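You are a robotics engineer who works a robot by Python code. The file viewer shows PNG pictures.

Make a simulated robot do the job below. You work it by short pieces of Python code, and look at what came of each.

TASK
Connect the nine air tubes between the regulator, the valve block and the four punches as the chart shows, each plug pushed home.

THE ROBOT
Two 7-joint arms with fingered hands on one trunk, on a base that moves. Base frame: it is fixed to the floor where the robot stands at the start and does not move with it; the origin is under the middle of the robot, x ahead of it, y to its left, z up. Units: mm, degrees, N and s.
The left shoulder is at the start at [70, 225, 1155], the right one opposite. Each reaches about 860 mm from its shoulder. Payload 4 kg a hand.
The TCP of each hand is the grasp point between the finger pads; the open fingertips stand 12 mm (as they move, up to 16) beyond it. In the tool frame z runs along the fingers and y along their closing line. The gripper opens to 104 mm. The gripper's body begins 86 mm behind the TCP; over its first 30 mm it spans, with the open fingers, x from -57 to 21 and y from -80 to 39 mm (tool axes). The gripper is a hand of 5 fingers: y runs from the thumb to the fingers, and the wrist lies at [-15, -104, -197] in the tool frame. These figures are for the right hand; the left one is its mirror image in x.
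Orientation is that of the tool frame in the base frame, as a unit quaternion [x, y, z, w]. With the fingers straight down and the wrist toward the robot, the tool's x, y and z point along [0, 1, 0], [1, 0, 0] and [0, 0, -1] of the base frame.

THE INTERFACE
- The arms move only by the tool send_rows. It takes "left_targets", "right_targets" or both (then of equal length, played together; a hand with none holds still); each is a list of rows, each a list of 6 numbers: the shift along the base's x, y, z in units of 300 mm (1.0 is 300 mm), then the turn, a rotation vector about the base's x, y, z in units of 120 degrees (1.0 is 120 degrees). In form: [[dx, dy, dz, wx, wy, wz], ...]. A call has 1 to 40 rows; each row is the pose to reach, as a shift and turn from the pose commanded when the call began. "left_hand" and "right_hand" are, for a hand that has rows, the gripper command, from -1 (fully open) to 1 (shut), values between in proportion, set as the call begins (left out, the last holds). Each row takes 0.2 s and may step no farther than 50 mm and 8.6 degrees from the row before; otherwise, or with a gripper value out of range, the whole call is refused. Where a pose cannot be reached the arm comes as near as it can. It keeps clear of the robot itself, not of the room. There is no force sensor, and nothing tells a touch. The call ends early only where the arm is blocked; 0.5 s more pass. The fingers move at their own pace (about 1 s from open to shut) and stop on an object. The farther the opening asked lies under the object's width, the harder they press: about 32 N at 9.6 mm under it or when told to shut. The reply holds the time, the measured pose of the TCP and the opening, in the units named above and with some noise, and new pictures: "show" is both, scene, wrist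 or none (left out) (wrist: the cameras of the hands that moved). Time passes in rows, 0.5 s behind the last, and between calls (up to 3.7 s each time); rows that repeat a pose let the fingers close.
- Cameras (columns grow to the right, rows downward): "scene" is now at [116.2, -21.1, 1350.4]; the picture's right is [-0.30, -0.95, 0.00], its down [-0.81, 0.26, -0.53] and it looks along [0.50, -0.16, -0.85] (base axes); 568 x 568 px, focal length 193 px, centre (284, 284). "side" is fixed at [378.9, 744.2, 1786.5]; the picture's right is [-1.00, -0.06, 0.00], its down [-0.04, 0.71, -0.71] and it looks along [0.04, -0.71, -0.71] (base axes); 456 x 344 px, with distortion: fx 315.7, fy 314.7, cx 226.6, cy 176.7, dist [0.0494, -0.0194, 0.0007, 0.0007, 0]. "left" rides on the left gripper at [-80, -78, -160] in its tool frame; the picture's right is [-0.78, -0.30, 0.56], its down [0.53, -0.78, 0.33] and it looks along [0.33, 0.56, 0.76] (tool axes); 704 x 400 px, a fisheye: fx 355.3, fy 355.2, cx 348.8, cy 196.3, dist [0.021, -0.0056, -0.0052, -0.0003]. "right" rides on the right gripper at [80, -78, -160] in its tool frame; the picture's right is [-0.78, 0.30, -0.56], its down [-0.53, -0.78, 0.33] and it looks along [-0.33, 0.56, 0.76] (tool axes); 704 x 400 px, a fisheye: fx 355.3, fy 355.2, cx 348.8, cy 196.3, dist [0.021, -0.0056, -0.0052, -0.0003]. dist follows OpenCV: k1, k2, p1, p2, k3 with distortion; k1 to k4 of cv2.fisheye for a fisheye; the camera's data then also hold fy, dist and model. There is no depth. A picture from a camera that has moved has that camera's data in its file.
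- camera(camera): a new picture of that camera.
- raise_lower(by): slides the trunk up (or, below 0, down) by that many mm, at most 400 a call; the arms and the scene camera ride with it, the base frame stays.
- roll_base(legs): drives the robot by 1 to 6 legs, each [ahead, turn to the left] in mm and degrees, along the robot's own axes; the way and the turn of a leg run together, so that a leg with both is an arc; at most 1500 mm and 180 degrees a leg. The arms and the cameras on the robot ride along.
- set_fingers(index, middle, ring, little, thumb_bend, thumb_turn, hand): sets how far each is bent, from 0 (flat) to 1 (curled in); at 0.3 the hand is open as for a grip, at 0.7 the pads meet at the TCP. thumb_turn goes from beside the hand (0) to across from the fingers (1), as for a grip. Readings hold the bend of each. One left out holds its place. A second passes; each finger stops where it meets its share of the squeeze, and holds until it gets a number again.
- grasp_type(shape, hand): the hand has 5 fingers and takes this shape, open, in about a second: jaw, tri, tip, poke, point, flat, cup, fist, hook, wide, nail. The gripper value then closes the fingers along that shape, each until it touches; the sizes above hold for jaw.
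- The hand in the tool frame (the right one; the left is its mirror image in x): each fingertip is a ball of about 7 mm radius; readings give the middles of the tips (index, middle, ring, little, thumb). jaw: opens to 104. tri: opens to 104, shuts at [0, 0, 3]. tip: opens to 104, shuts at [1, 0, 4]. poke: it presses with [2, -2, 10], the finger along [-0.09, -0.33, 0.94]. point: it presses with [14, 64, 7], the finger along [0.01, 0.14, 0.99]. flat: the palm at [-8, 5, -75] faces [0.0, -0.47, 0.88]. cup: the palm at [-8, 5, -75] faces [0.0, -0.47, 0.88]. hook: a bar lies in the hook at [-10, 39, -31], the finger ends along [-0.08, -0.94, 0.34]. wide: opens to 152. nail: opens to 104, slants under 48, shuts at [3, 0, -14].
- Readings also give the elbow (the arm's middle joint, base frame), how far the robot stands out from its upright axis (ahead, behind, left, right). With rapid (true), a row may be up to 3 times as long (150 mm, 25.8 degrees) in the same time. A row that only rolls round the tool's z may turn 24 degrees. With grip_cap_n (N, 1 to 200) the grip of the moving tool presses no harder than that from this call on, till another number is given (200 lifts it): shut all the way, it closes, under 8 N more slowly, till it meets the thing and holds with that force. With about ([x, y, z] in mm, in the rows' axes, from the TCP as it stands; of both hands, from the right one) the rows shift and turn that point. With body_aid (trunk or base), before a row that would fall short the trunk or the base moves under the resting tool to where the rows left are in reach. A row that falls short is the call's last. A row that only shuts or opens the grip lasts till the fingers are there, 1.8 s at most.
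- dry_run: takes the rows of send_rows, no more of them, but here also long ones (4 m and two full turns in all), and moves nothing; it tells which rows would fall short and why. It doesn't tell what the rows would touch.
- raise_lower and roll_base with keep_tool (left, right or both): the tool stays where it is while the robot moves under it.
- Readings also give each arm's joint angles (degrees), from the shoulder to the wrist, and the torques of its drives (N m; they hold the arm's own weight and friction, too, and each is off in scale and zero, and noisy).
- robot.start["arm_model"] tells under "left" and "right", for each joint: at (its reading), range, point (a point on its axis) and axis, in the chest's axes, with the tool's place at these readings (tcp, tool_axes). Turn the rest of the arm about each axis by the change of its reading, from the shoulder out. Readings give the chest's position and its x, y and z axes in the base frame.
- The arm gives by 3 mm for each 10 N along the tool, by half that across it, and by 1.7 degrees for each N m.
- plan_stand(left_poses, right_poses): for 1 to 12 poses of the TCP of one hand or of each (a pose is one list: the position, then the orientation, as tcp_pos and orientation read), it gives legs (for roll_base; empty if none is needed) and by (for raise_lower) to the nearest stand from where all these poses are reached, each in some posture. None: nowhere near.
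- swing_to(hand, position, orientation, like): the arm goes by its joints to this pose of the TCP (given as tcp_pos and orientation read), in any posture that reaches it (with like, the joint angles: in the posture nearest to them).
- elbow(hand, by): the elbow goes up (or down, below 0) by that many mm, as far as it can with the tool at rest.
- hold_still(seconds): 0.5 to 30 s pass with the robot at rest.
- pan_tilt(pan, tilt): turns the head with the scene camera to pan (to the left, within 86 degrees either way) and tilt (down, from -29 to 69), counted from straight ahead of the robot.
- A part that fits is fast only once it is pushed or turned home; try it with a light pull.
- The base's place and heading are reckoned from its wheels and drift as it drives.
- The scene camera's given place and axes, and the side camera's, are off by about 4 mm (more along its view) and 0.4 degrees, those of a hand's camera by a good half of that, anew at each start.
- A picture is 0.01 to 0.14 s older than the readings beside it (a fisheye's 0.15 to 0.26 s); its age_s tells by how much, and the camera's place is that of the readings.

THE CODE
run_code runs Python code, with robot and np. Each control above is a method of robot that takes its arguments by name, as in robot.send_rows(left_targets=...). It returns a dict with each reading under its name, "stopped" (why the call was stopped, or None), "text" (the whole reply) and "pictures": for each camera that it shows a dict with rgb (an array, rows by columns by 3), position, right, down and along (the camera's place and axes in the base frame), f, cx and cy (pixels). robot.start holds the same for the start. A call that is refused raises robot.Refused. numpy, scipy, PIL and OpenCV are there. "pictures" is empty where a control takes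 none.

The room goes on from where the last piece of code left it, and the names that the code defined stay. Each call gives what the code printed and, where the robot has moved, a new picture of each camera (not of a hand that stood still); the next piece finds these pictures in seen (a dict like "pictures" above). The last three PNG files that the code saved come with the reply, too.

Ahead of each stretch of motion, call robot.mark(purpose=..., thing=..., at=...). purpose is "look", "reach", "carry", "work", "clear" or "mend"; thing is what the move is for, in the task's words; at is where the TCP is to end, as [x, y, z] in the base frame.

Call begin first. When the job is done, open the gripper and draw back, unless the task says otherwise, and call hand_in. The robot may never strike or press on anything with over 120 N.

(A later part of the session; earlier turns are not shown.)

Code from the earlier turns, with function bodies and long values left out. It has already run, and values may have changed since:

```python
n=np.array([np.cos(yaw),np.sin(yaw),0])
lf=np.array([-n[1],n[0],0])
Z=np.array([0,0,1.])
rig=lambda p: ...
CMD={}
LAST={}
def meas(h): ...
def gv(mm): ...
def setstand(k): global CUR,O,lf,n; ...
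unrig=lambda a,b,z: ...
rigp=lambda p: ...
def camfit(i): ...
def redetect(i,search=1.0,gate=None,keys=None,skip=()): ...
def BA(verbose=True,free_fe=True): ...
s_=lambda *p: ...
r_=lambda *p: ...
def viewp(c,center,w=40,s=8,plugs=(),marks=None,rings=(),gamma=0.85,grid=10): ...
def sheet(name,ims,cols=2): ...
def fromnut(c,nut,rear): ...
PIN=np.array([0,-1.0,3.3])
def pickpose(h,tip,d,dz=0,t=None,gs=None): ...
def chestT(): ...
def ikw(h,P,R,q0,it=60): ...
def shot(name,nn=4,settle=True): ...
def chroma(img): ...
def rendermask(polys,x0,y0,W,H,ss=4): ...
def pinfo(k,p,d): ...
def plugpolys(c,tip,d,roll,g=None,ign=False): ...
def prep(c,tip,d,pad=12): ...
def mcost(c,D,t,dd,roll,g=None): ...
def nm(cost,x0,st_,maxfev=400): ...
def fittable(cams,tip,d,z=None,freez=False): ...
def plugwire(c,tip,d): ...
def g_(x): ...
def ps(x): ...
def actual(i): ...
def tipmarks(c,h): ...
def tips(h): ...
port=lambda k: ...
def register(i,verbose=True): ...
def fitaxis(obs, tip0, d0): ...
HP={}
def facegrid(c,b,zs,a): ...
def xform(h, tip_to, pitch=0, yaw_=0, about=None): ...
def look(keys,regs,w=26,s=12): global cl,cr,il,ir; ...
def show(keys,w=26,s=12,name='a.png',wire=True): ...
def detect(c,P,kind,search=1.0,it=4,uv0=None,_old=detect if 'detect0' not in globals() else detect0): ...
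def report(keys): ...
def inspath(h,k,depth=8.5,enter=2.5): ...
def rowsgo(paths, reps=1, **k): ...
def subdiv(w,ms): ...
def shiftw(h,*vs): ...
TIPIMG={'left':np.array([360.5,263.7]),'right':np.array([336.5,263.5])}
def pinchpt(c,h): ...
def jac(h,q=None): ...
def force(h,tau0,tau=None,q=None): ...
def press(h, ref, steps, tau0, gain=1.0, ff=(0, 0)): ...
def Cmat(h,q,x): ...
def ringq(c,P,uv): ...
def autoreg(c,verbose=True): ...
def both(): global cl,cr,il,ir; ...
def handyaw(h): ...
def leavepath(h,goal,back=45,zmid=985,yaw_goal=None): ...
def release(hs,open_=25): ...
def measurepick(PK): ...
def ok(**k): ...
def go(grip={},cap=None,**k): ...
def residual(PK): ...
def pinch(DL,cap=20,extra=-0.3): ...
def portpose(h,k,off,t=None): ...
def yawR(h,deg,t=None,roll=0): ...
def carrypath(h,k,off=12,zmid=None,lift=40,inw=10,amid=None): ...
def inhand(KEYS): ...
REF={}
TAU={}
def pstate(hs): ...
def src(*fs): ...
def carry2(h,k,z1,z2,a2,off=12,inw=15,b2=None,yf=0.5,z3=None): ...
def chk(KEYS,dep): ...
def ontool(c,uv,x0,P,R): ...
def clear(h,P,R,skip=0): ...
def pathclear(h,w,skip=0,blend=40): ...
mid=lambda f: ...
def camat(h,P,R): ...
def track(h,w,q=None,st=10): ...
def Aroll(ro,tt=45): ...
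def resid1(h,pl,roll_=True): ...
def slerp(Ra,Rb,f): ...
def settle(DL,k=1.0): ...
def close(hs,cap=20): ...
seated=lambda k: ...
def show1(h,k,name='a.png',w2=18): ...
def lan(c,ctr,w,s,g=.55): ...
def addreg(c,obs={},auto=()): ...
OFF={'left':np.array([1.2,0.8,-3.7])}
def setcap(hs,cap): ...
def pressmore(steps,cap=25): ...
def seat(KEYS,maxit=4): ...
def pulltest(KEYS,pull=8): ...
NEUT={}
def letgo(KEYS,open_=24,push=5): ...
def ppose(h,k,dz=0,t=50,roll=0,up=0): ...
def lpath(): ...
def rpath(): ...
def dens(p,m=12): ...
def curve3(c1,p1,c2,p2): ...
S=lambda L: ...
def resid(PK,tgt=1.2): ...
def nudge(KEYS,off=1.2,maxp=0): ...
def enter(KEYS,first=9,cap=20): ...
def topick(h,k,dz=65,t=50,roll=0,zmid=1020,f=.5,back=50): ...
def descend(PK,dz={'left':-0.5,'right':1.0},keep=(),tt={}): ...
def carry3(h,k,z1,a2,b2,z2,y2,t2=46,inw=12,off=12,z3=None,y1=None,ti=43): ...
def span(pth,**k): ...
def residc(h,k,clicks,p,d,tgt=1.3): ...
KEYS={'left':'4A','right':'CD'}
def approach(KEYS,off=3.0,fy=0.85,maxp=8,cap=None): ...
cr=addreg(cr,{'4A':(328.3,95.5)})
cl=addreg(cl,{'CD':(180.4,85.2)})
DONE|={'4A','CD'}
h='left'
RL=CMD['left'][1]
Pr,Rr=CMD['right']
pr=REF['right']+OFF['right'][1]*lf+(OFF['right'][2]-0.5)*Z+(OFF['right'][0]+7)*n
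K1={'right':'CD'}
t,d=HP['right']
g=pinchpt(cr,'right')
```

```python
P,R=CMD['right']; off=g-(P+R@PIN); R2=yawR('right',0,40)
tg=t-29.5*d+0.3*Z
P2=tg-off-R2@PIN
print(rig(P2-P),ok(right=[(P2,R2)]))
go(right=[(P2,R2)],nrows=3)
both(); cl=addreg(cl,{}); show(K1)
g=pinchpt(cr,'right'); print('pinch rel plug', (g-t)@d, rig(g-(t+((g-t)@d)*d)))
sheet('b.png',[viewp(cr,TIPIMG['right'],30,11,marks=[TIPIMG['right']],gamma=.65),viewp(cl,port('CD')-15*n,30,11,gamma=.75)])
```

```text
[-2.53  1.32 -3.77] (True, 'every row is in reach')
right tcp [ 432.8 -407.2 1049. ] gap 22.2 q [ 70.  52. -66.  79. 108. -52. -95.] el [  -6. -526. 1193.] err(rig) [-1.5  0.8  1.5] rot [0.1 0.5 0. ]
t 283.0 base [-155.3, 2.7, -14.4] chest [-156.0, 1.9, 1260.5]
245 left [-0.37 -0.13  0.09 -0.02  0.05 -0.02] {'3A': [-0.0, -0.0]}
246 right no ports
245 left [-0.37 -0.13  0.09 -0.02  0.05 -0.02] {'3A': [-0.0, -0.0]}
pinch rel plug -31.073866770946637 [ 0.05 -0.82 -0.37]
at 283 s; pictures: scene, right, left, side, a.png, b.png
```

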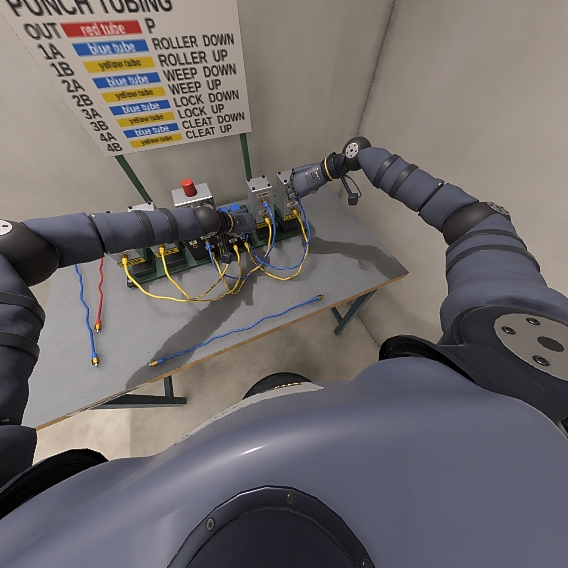

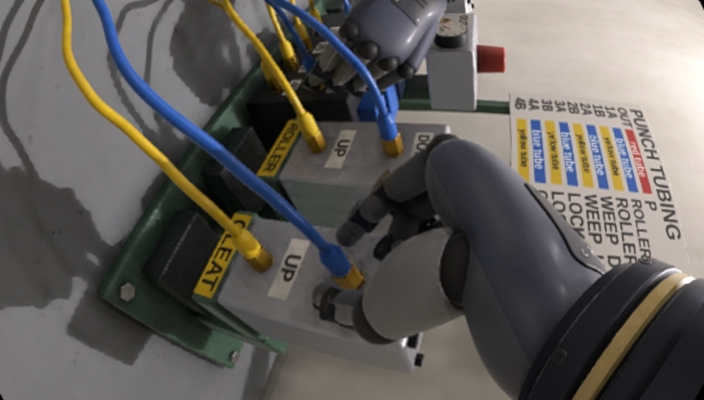

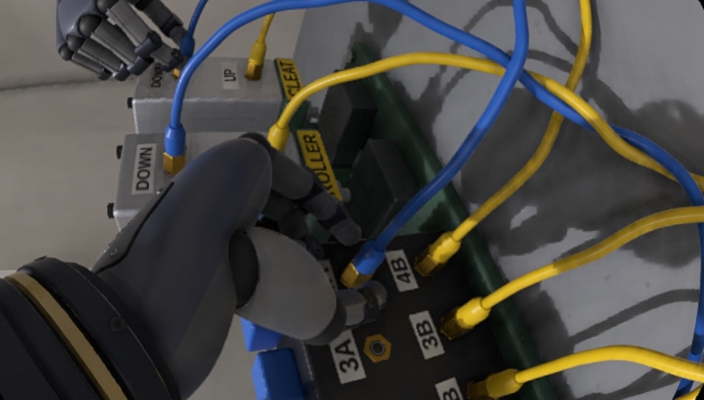

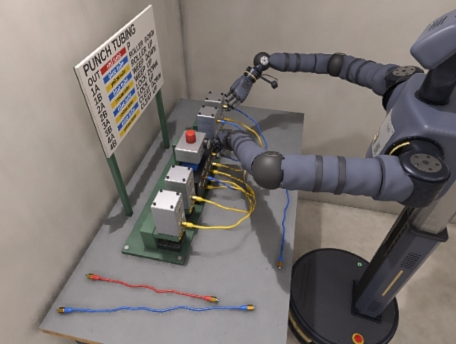

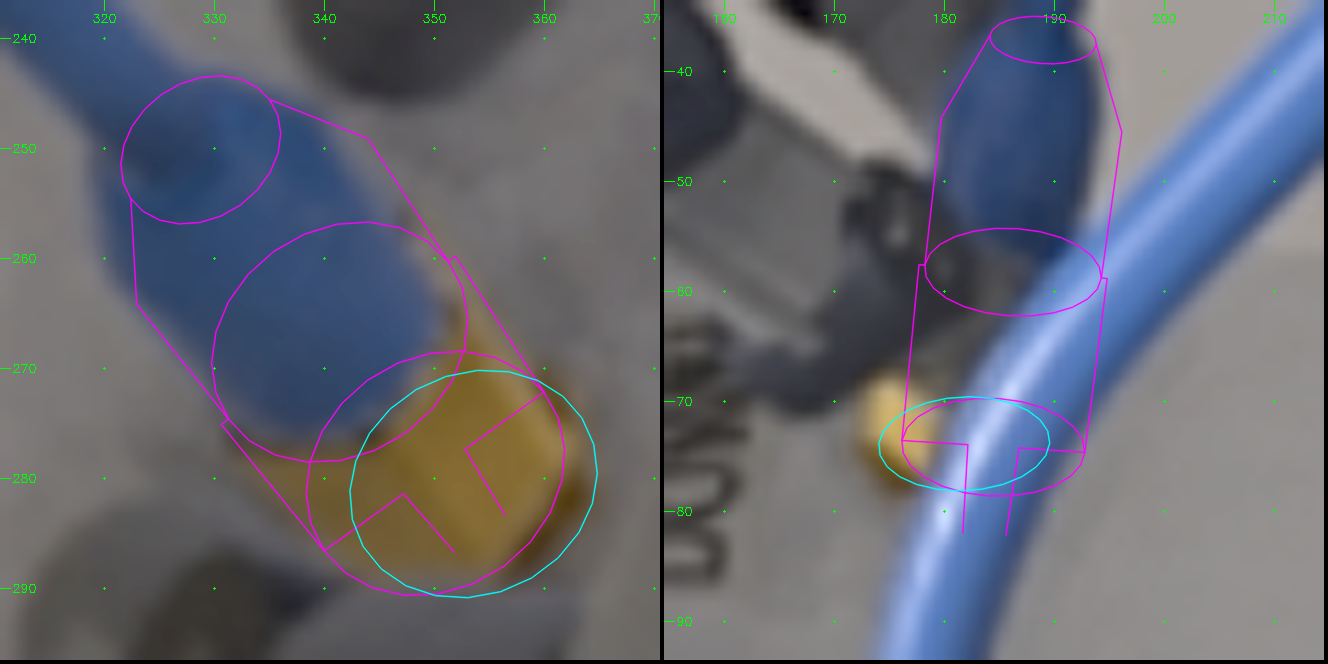

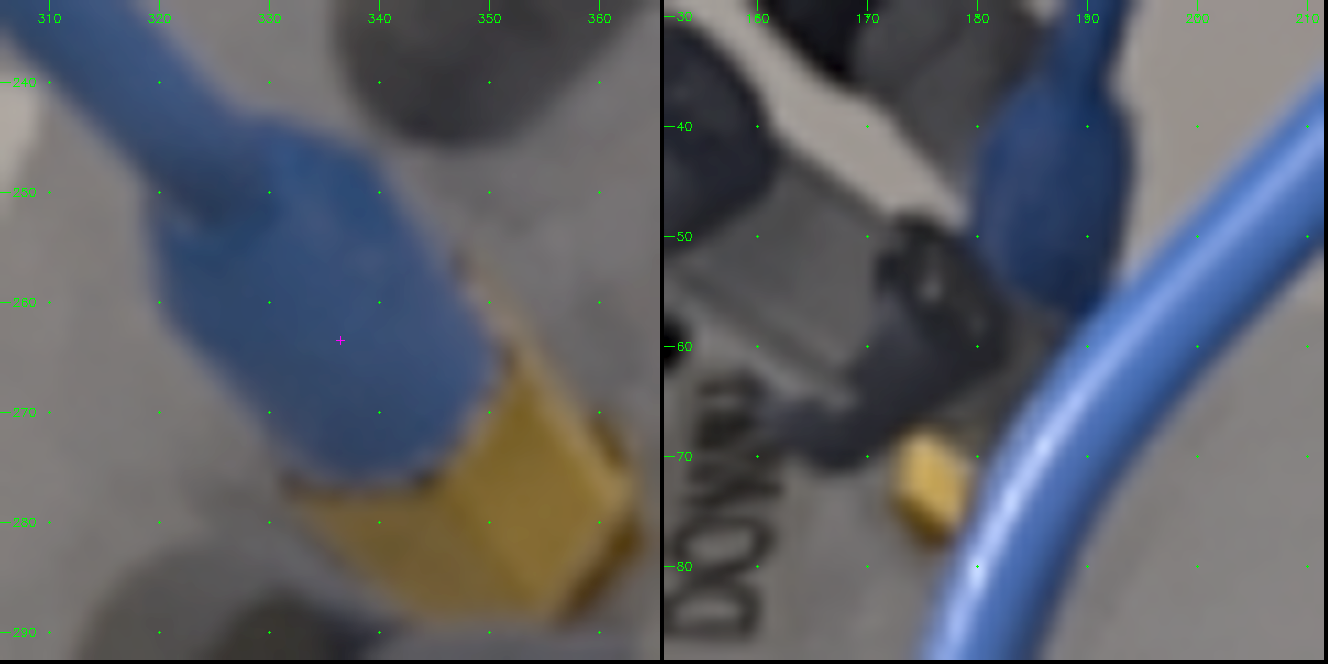

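```python
h='right'; P,R=CMD[h]; TAU[h]=np.array(LAST[h+'_joint torques']); OFF[h]=rig(P-meas(h)[0]); REF[h]=meas(h)[0]+(port('CD')-30*n-g)
print(rig(meas(h)[0]-REF[h]),OFF[h])
rowsgo({h:[CMD[h]]*3},grip_cap_n=20,right_hand=gv(5)); pstate([h])
b=lambda x,dz=0,dy=0:REF[h]+(OFF[h][0]+x)*n+(OFF[h][1]+dy)*lf+(OFF[h][2]+dz)*Z
rowsgo({h:[(b(8.5,-1.8),R),(b(11,-1.2,-.5),R),(b(15,-1.6,-1.2),R)]}); pstate([h])
chk(K1,8.5)
```

```text
[ 7.67 -1.06 -4.36] [ 1.48 -0.84 -1.48]
right tcp [ 433.2 -407.2 1049. ] gap 9.0 q [ 70.  52. -66.  79. 108. -52. -95.] el [  -6. -526. 1193.] err(rig) [-1.1  0.9  1.5] rot [0.1 0.5 0. ]
t 284.5 base [-155.3, 2.7, -14.4] chest [-155.8, 1.9, 1260.5]
  right cmd [ 9.1 -1.9 -5.8] meas [ 8.1 -1.  -4.4] F [-0.1  0.2 -0.9] gap 9.0 [  1.3  10.4   3.9   0.4 -12.5   3.2]
right tcp [ 435.6 -406.2 1052.2] gap 9.9 q [ 70.  51. -66.  77. 108. -52. -96.] el [   4. -522. 1192.] err(rig) [-6.2  2.4  1.9] rot [-0.   0.4  0.3]
t 285.6 base [-155.5, 2.7, -14.4] chest [-156.9, 1.9, 1260.2]
  right cmd [16.5 -2.  -3.1] meas [10.3  0.4 -1.2] F [9.5 0.1 0.3] gap 9.9 [  1.3  10.4   3.9   2.3 -12.4   2. ]
247 left [-0.11 -0.69  0.28 -0.1   0.02 -0.  ] {'3A': [-0.0, -0.0]}
248 right no ports
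at 286 s; pictures: scene, right, side, a.png
```

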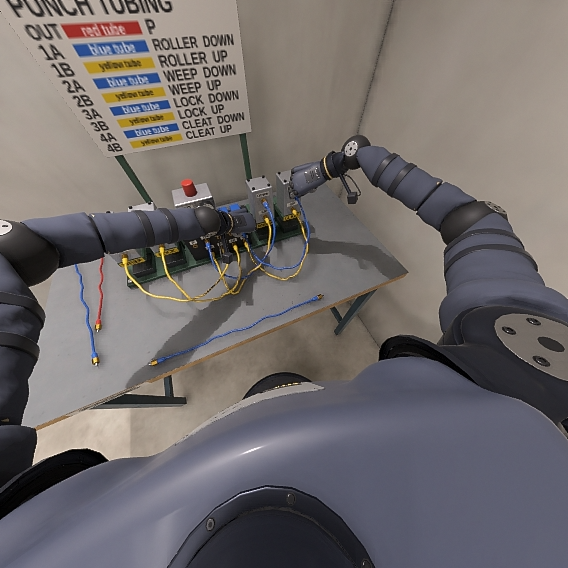

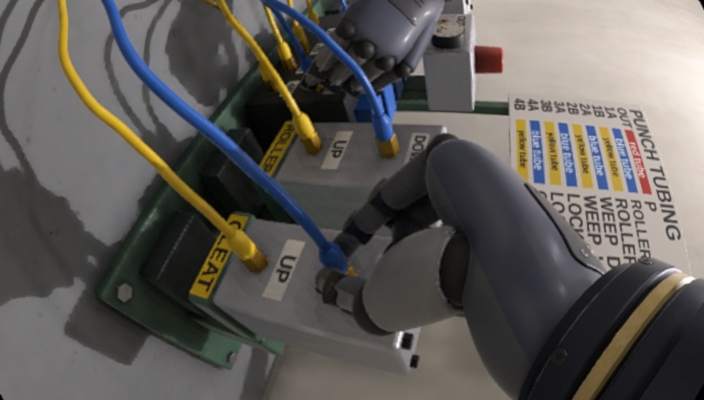

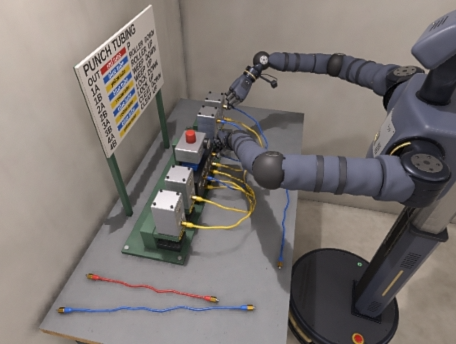

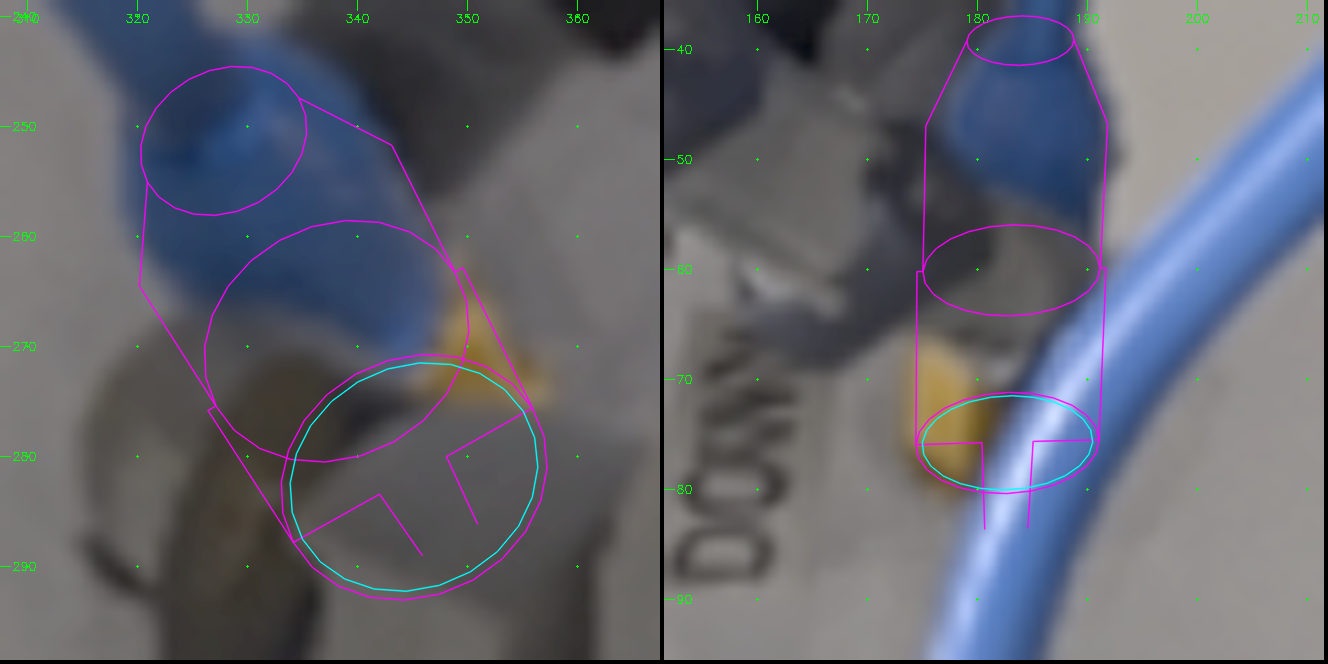

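```python
seat(K1); chk(K1,8.5)
```

```text
right cmd [23.5 -3.1 -2.4] meas [11.8  0.2  0.8] F [20.  -0.1  0.5] gap 10.9 [  1.2   9.4   2.9   2.6 -11.9   2.3]
249 left [ 0.02 -0.59  0.24 -0.09  0.    0.01] {'3A': [0.0, -0.0]}
250 right no ports
at 287 s; pictures: scene, side, a.png
```

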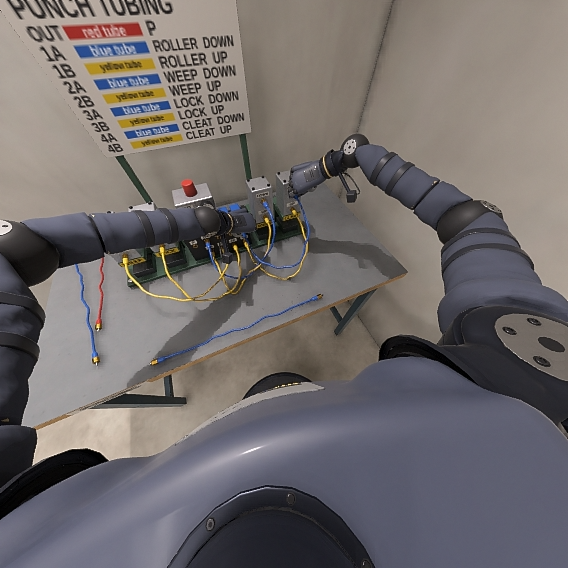

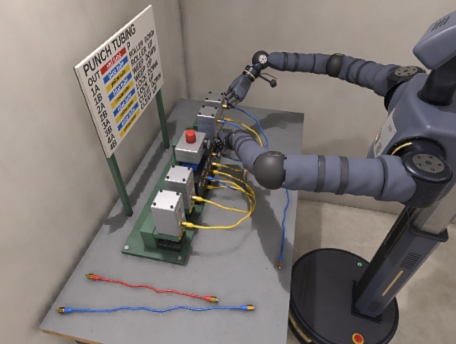

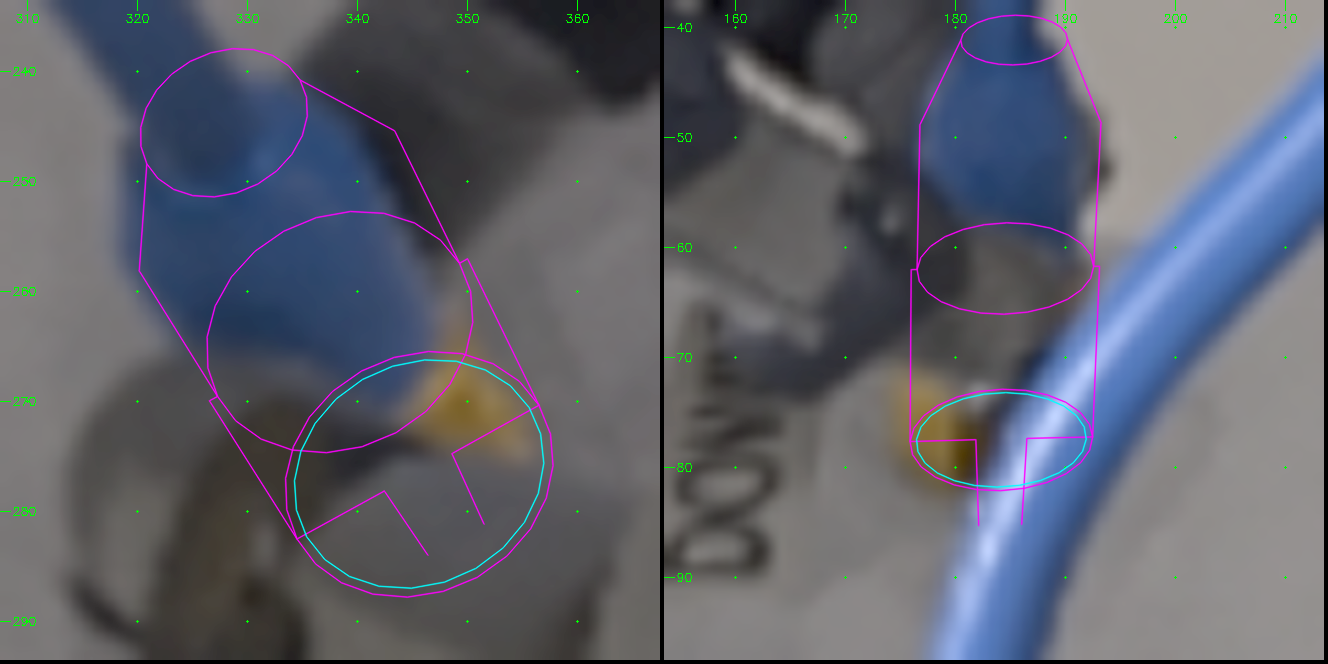

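```python
print(pulltest(K1,7.5)); chk(K1,8.5)
```

```text
right tcp [ 430.6 -406.4 1052.4] gap 8.6 q [ 69.  52. -65.  80. 107. -51. -95.] el [  -8. -526. 1189.] err(rig) [ 1.  -0.1  0.5] rot [ 0.2 -0.1 -0. ]
t 288.1 base [-155.3, 2.7, -14.4] chest [-154.3, 0.6, 1262.1]
  right cmd [ 4.3 -0.5 -1.5] meas [ 5.4 -0.6 -1. ] F [-4.2  1.7  0.8] gap 8.6 [  5.    9.5   4.1  -1.9 -11.9   2.2]
False
251 left [ 0.69 -0.19  0.04 -0.03 -0.08  0.04] {'3A': [0.0, -0.0]}
252 right no ports
at 288 s; pictures: scene, right, left, side, a.png
```

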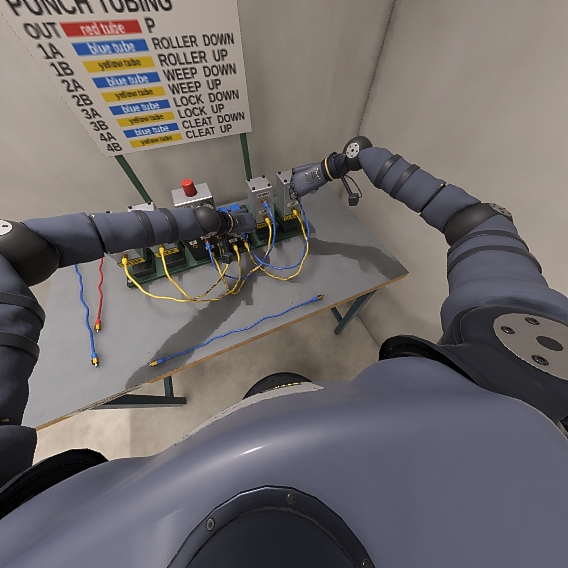

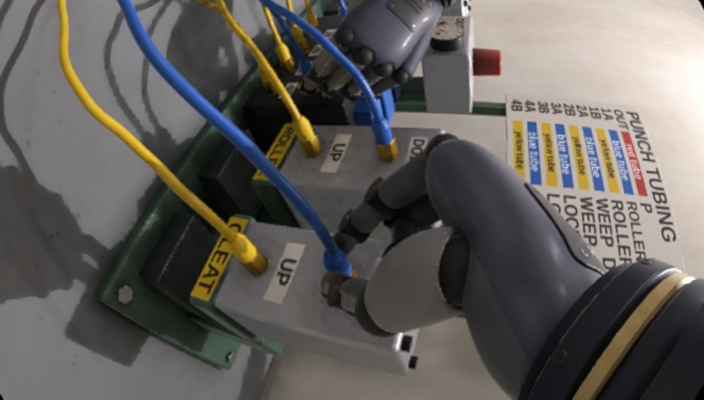

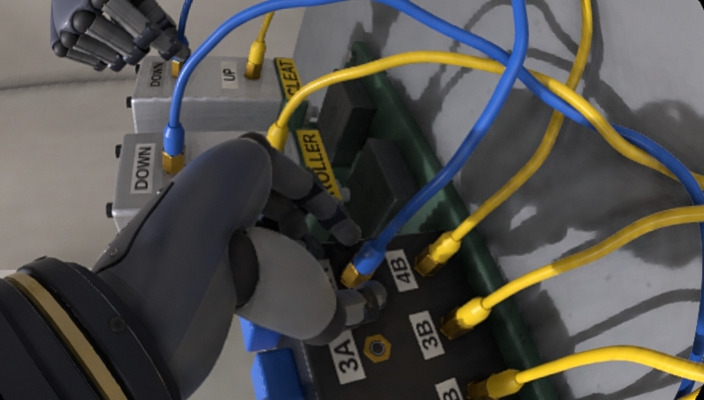

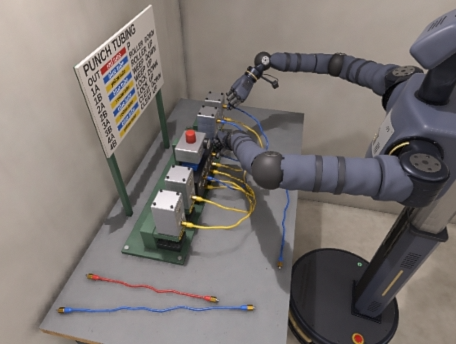

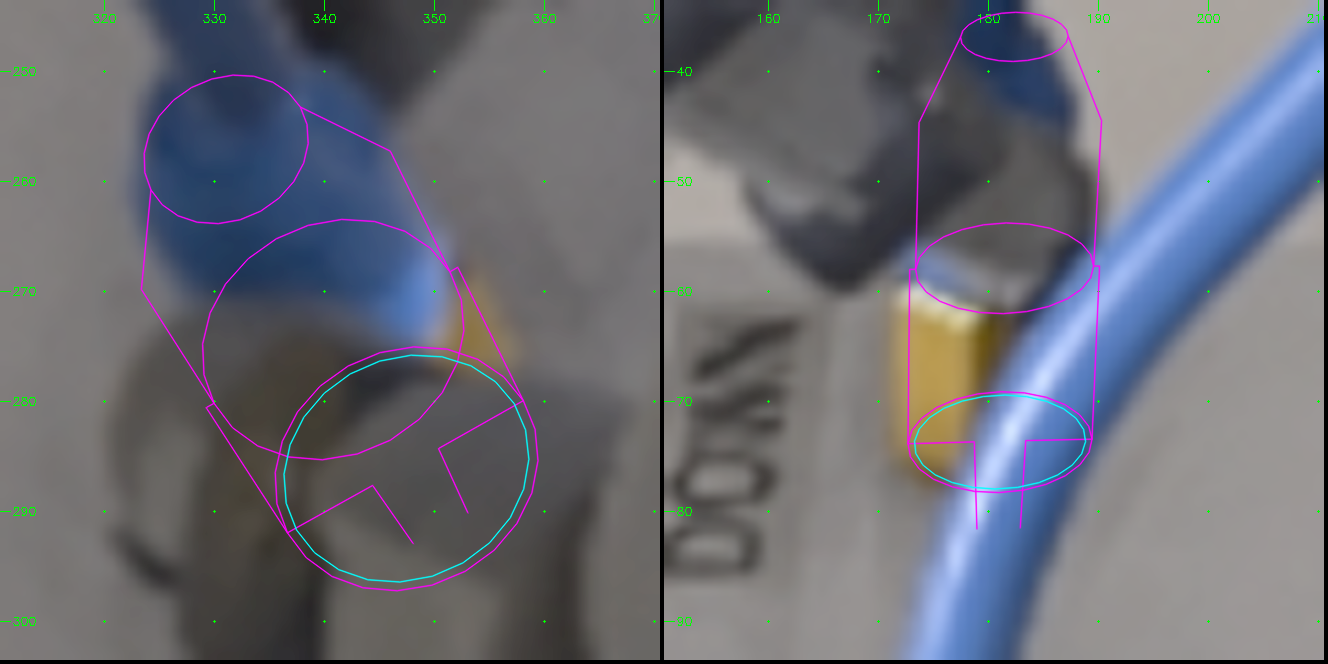

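```python
NEUT['right']=NEUT['right']-0.5*n
letgo(K1,push=7); robot.hold_still(seconds=0.5) if False else None
chk(KEYS,8.5)
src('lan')
```

```text
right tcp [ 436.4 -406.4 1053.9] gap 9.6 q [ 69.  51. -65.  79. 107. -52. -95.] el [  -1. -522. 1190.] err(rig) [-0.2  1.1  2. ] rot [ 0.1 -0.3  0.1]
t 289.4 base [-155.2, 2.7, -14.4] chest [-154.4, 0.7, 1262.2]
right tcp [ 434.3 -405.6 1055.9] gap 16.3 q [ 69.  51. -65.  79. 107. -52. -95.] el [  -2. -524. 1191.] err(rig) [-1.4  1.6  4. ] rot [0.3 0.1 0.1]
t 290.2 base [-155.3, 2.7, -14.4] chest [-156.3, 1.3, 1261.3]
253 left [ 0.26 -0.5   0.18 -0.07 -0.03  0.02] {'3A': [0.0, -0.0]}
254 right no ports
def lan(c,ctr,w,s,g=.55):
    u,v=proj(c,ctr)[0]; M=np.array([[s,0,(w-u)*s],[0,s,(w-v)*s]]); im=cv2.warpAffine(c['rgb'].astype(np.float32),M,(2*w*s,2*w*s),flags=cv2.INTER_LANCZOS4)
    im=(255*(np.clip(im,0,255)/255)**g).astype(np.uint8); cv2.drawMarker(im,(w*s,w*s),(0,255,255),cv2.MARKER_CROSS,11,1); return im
at 290 s; pictures: scene, right, side, a.png
```

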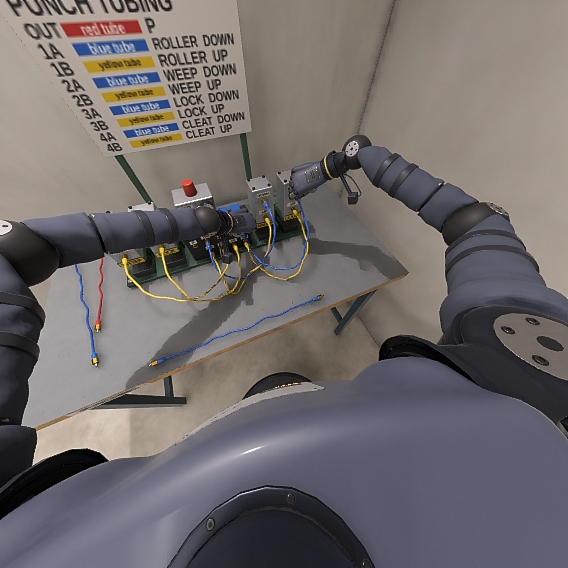

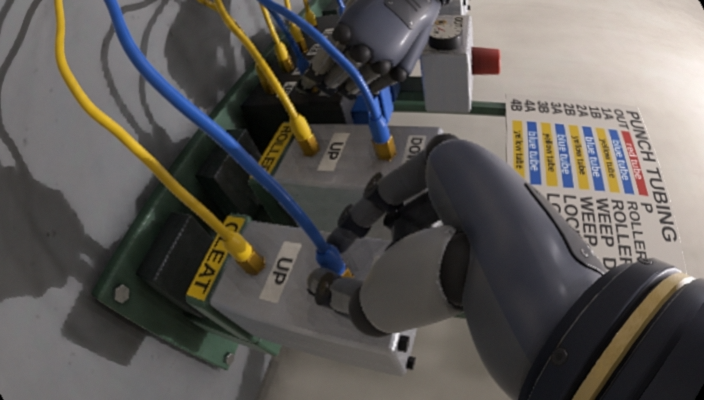

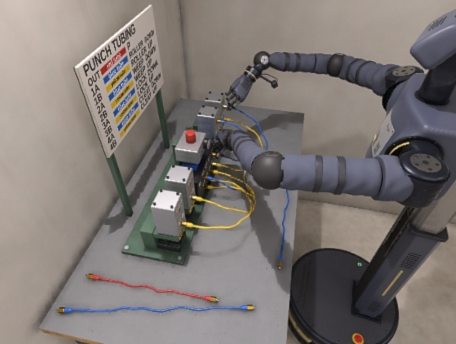

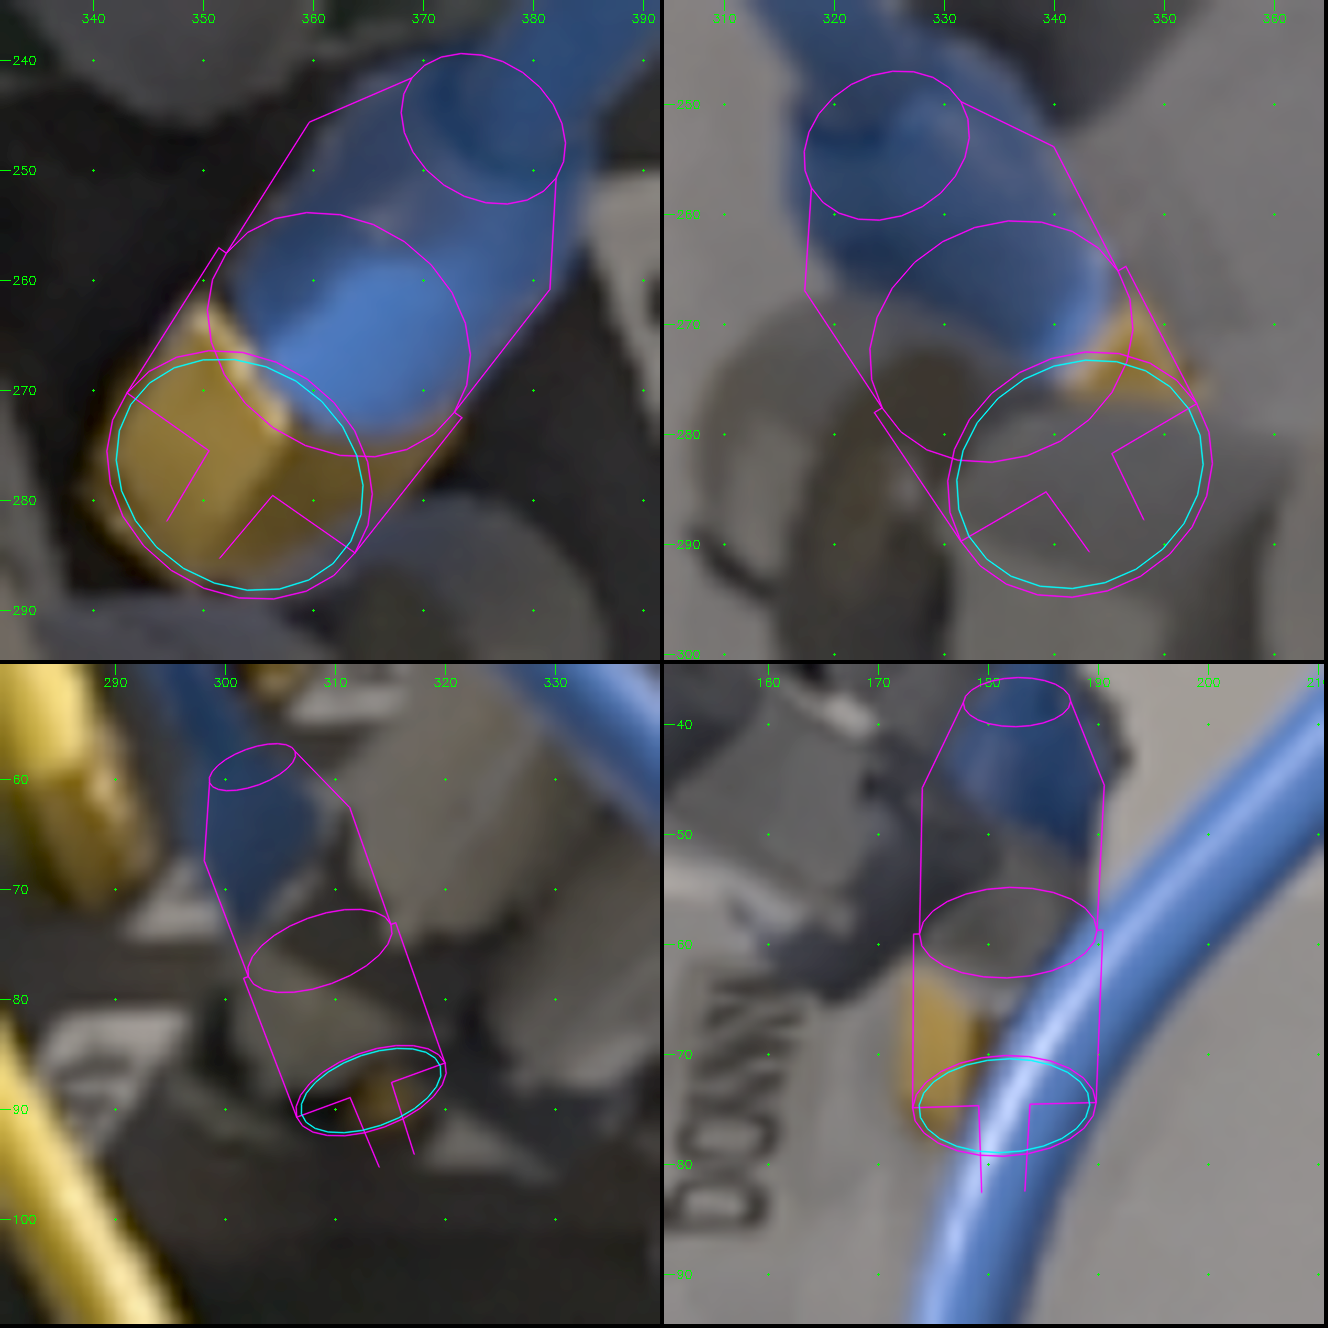

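```python
PK={'left':'b3L','right':'b3R'}
pth={'left':topick('left','b3L',65,50,zmid=1030),'right':topick('right','b3R',65,50,zmid=1060)}
print(ok(step=36,**pth))
for h in pth: print(h,pathclear(h,pth[h]),[rigp(w[0]).round() for w in pth[h]],ok(**{h:pth[h]+[ppose(h,PK[h],0,50)]}))
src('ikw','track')
```

```text
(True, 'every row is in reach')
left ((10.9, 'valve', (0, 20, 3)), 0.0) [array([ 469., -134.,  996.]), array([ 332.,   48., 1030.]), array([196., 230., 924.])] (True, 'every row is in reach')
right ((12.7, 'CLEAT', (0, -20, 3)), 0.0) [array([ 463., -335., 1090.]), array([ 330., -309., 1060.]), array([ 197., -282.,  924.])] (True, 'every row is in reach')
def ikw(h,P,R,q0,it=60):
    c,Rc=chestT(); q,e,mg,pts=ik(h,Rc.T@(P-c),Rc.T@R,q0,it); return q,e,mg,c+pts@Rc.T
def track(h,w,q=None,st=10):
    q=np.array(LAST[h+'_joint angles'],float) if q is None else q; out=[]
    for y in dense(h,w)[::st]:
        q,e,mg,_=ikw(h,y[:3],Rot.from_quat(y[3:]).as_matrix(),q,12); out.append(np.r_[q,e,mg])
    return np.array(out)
at 290 s; pictures: scene, side
```

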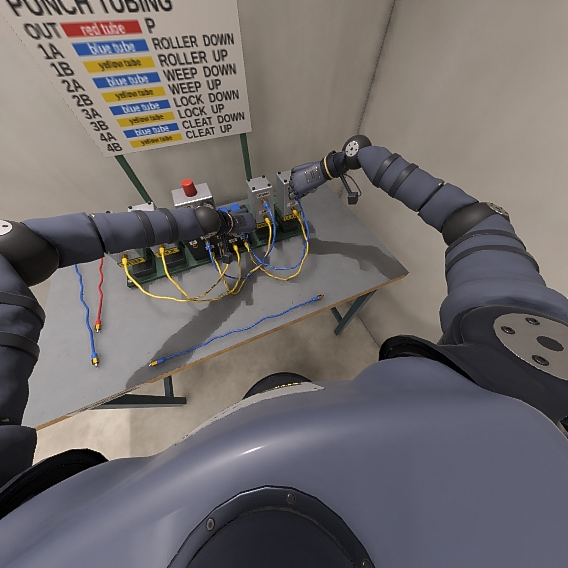

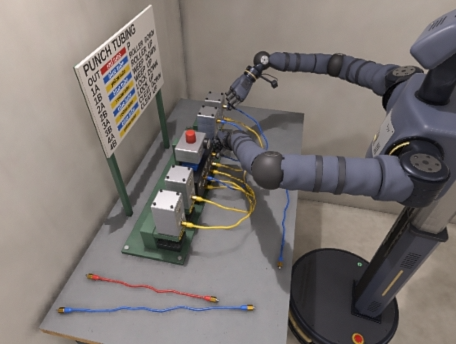

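```python
robot.mark(purpose='reach',thing='blue tube for 2A - WEEP DOWN',at=ppose('left','b3L',0,50)[0].round().tolist())
go(step=36,grip={'left':gv(27),'right':gv(27)},**pth)
measurepick(PK)
```

```text
left tcp [226.5 196.8 925.1] gap 27.5 q [  91.   21. -145.  138.   46. -115.  118.] el [ 300.  226. 1249.] err(rig) [-0.7 -1.4  0.8] rot [-0.1 -0.2  0.1]
right tcp [ 146.5 -307.5  927.8] gap 28.4 q [   7.   22.  -51.  130.  -45. -115.   11.] el [-126. -352.  953.] err(rig) [-2.2  0.6  3.5] rot [ 0.3 -0.1  0.3]
t 295.0 base [-155.3, 2.7, -14.4] chest [-155.8, 2.0, 1259.4]
255 left [ 0.33  0.57  0.47  0.38 -0.2   0.03] {'WD': [0.1, 0.1]}
256 right no ports
[-0.8 -0.7  0. ] 52 b3L [194.7 261.7 857.2] yaw 89.3 pitch 0.0
[ 4.  -3.6  0. ] 69 b3R [ 197.5 -317.7  857.2] yaw -88.7 pitch 0.0
at 295 s; pictures: scene, right, left, side, a.png
```

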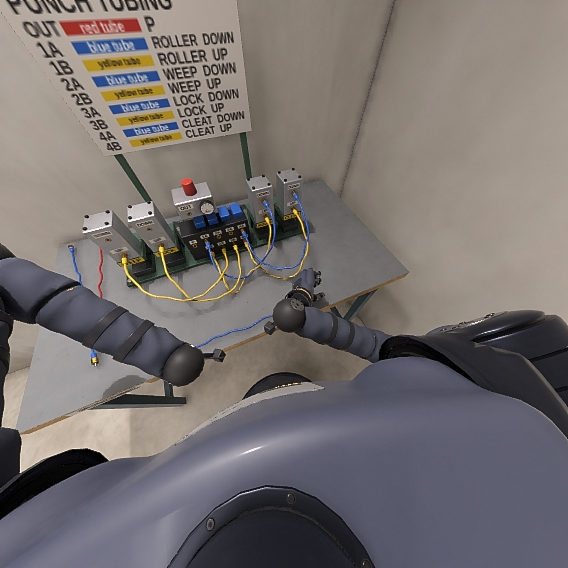

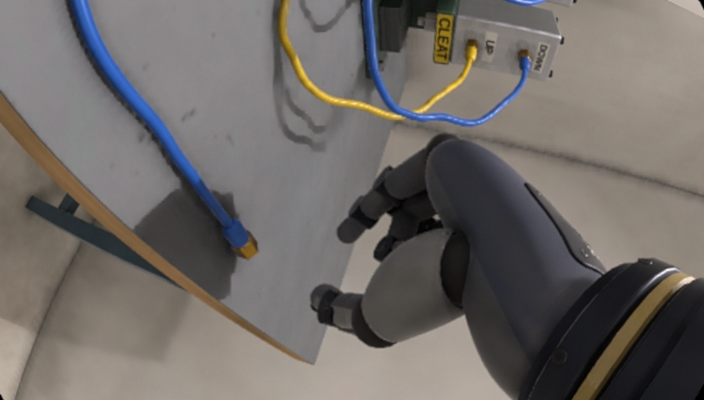

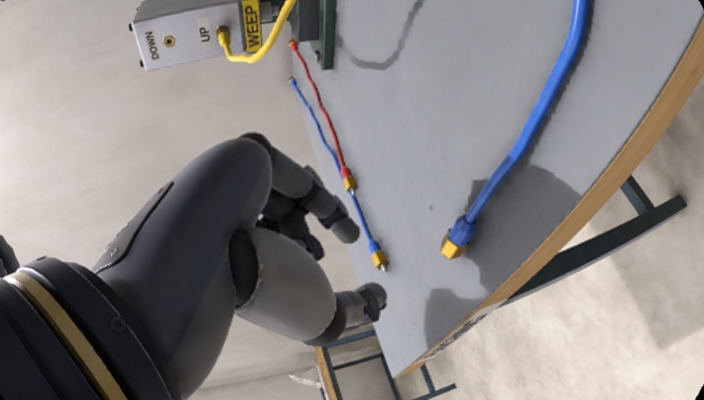

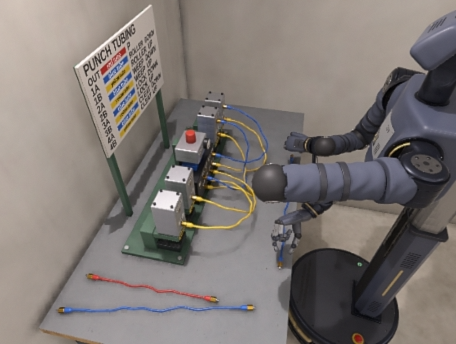

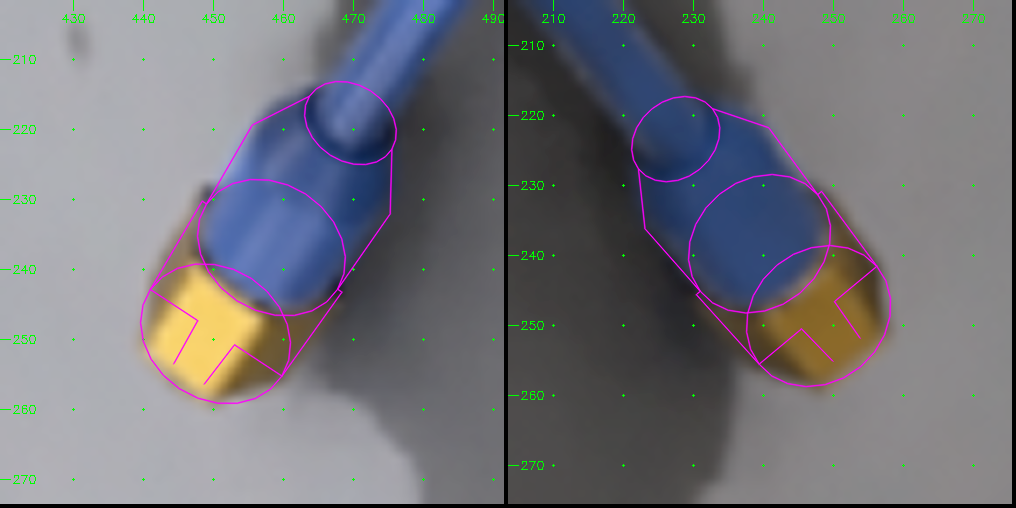

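```python
sheet('b.png',[lan(cr,port(k)-16*n,24,12) for k in ('CD','CU')])
descend(PK,dz={'left':-0.5,'right':0.5})
DL=resid(PK,1.2)
print({h:rig(DL[h]).round(1) for h in DL})
```

```text
left tcp [227.2 194.6 860.4] gap 27.5 q [  81.   19. -147.  127.   38. -113.  118.] el [ 291.  223. 1196.] err(rig) [ 1.1 -2.7  1.6] rot [-0.1 -0.2 -0.1]
right tcp [ 146.9 -311.9  860.8] gap 28.5 q [ -6.  21. -45. 122. -48. -96.  15.] el [-188. -331.  950.] err(rig) [-2.3 -0.2  1. ] rot [-0.   0.2 -0.1]
t 296.6 base [-155.3, 2.7, -14.4] chest [-156.7, 1.7, 1259.6]
257 left [ 0.33  0.36  0.45  0.17 -0.23  0.03] {'WD': [0.1, 0.1]}
258 right no ports
left plug moved [ 0.7 -0.2  0.5] to go: along 0.9 y 0.5 up -0.4
right plug moved [-1.2  0.4  0.2] to go: along -1.1 y -0.6 up -0.6
{'left': array([0.5, 0.9, 0.8]), 'right': array([-0.6,  1.1,  0.6])}
at 297 s; pictures: scene, right, left, side, b.png, a.png
```

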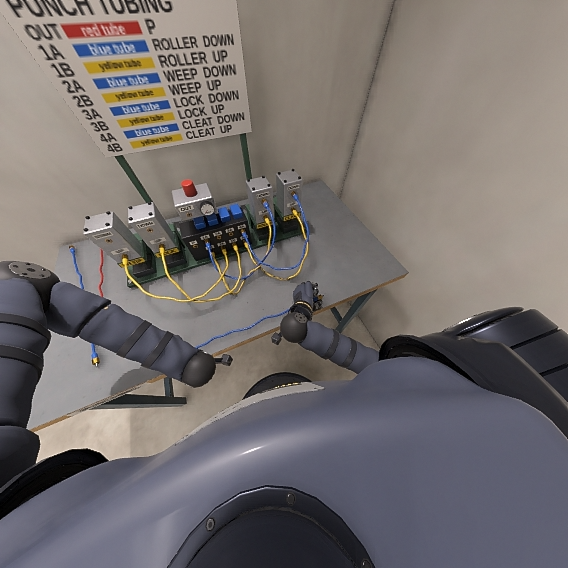

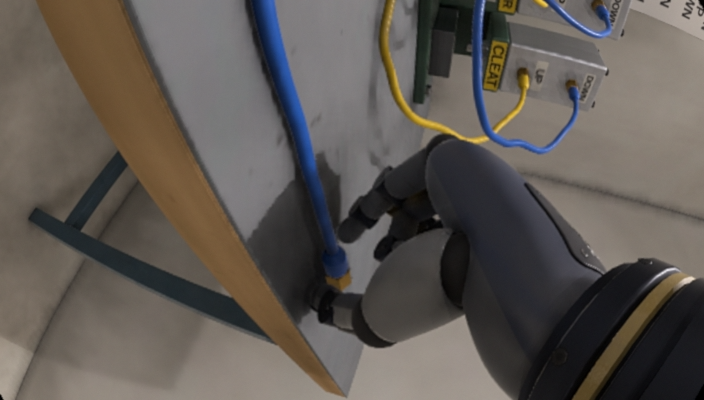

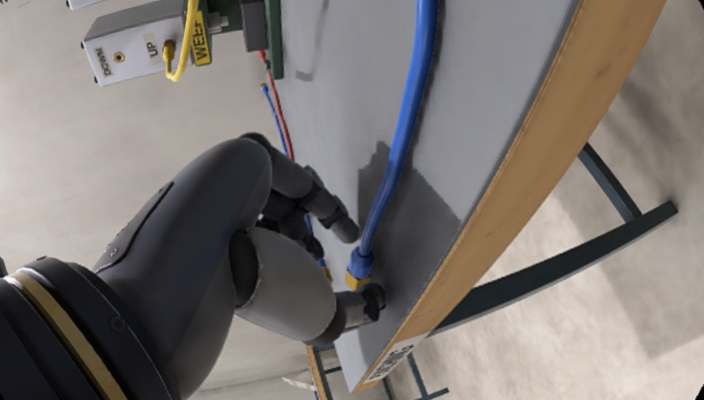

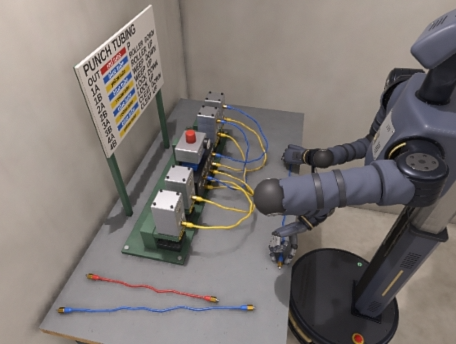

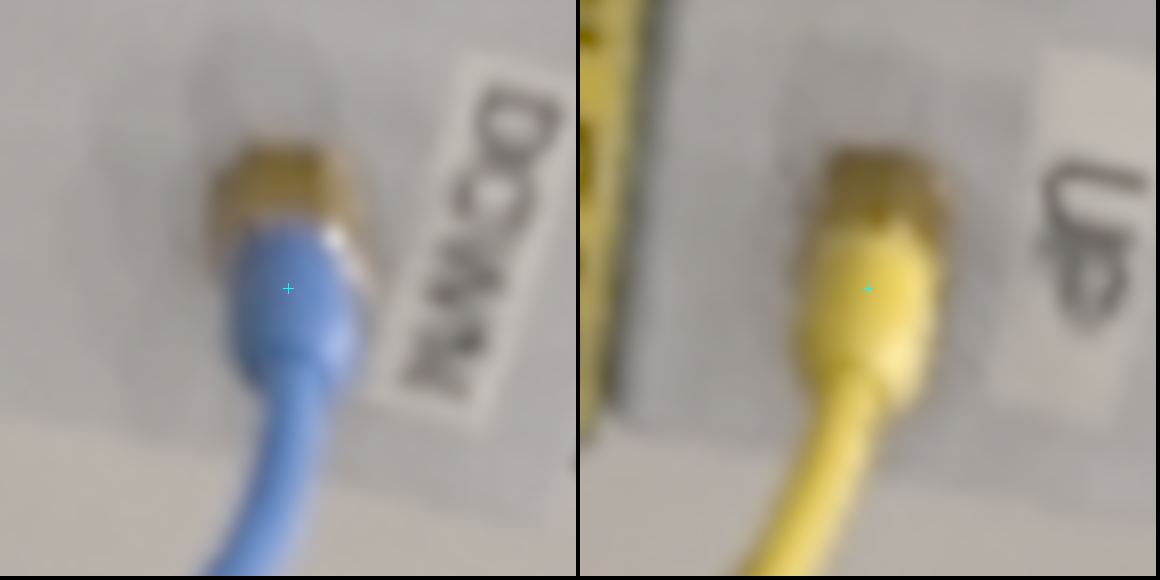

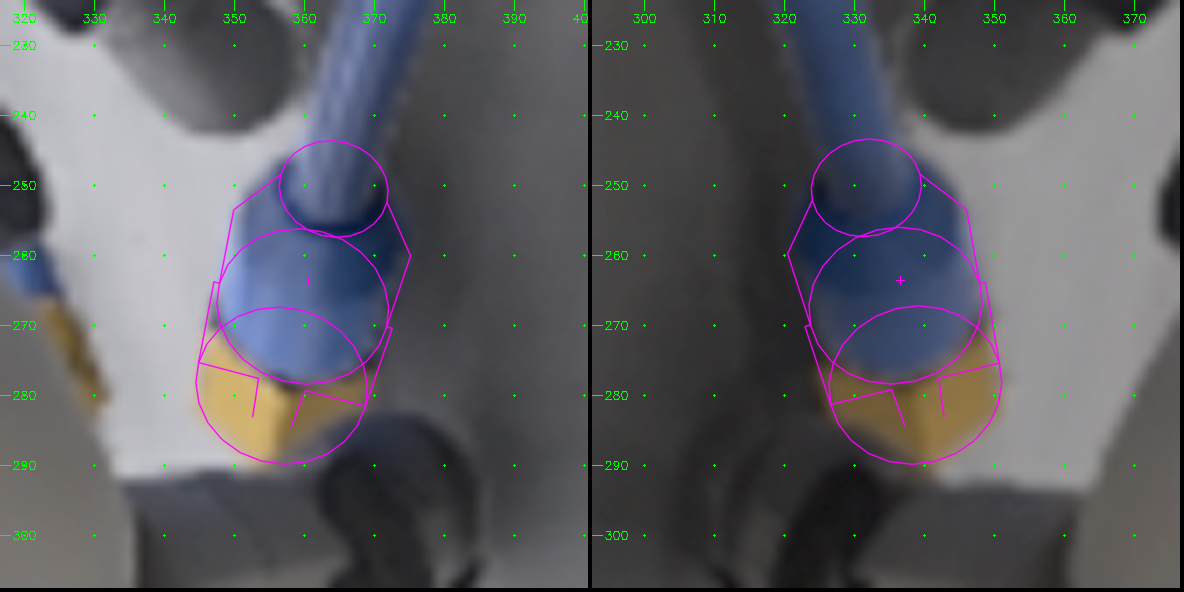

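```python
close(['left','right'],cap=15)
KEYS={'left':'WD','right':'2A'}
Pe,Re=portpose('left','WD',12,46)
wl=[(unrig(205,222,930),yawR('left',78,50)),(unrig(320,232,1020),yawR('left',40,48)),(Pe-40*n+6*Z,Re),(Pe,Re)]
Pe,Re=portpose('right','2A',12,43)
wr=[(unrig(205,-262,925),yawR('right',-78,50)),(unrig(310,-140,990),yawR('right',-40,46)),(Pe-50*n+18*Z,Re),(Pe,Re)]
pth={'left':wl,'right':wr}
print(ok(step=26,**pth)); print(span(pth,step=26))
for h in pth: print(h,pathclear(h,pth[h],skip=2))
```

```text
left tcp [227.3 194.7 860.4] gap 16.6 q [  81.   19. -147.  127.   38. -113.  118.] el [ 291.  223. 1196.] err(rig) [ 1.2 -2.6  1.6] rot [-0.1 -0.3 -0.2]
right tcp [ 148.  -311.3  861.6] gap 10.1 q [ -6.  21. -45. 122. -48. -96.  15.] el [-188. -331.  950.] err(rig) [-1.3  0.6  1.8] rot [ 0.1  0.1 -0. ]
t 298.1 base [-155.3, 2.7, -14.4] chest [-156.5, 2.0, 1259.4]
left [[-1.4, 12.1, 2.9], [0.9, -10.5, 2.1]] [-1.6 23.3  1.2]
right [[0.5, 11.9, 3.7], [-0.4, -12.5, 3.5]] [ 1.  24.3  1.9]
(False, 'left hand would fall short: row 6, 7, 8, 9, 10, 11, 12, 13, 14, 15, 16, 17, 18, 19 (row 6: joint 3, 4, 6 at its end (1 is at the shoulder); short by 8.0 mm and 2.0 degrees; another posture of the arm reaches the last pose; with body_aid the robot looks for a place from which the rows are in reach)')
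[511. 502. 491. 478. 465. 452. 439. 426. 413. 400. 387. 376. 365. 356. 348. 340. 331. 323. 316. 309. 304. 304. 305. 305.]
left ((5.2, 'table', (3, 32, -12)), 0.0)
right ((6.2, 'table', (3, 32, -12)), 0.0)
at 298 s; pictures: scene, right, left, side, a.png
```

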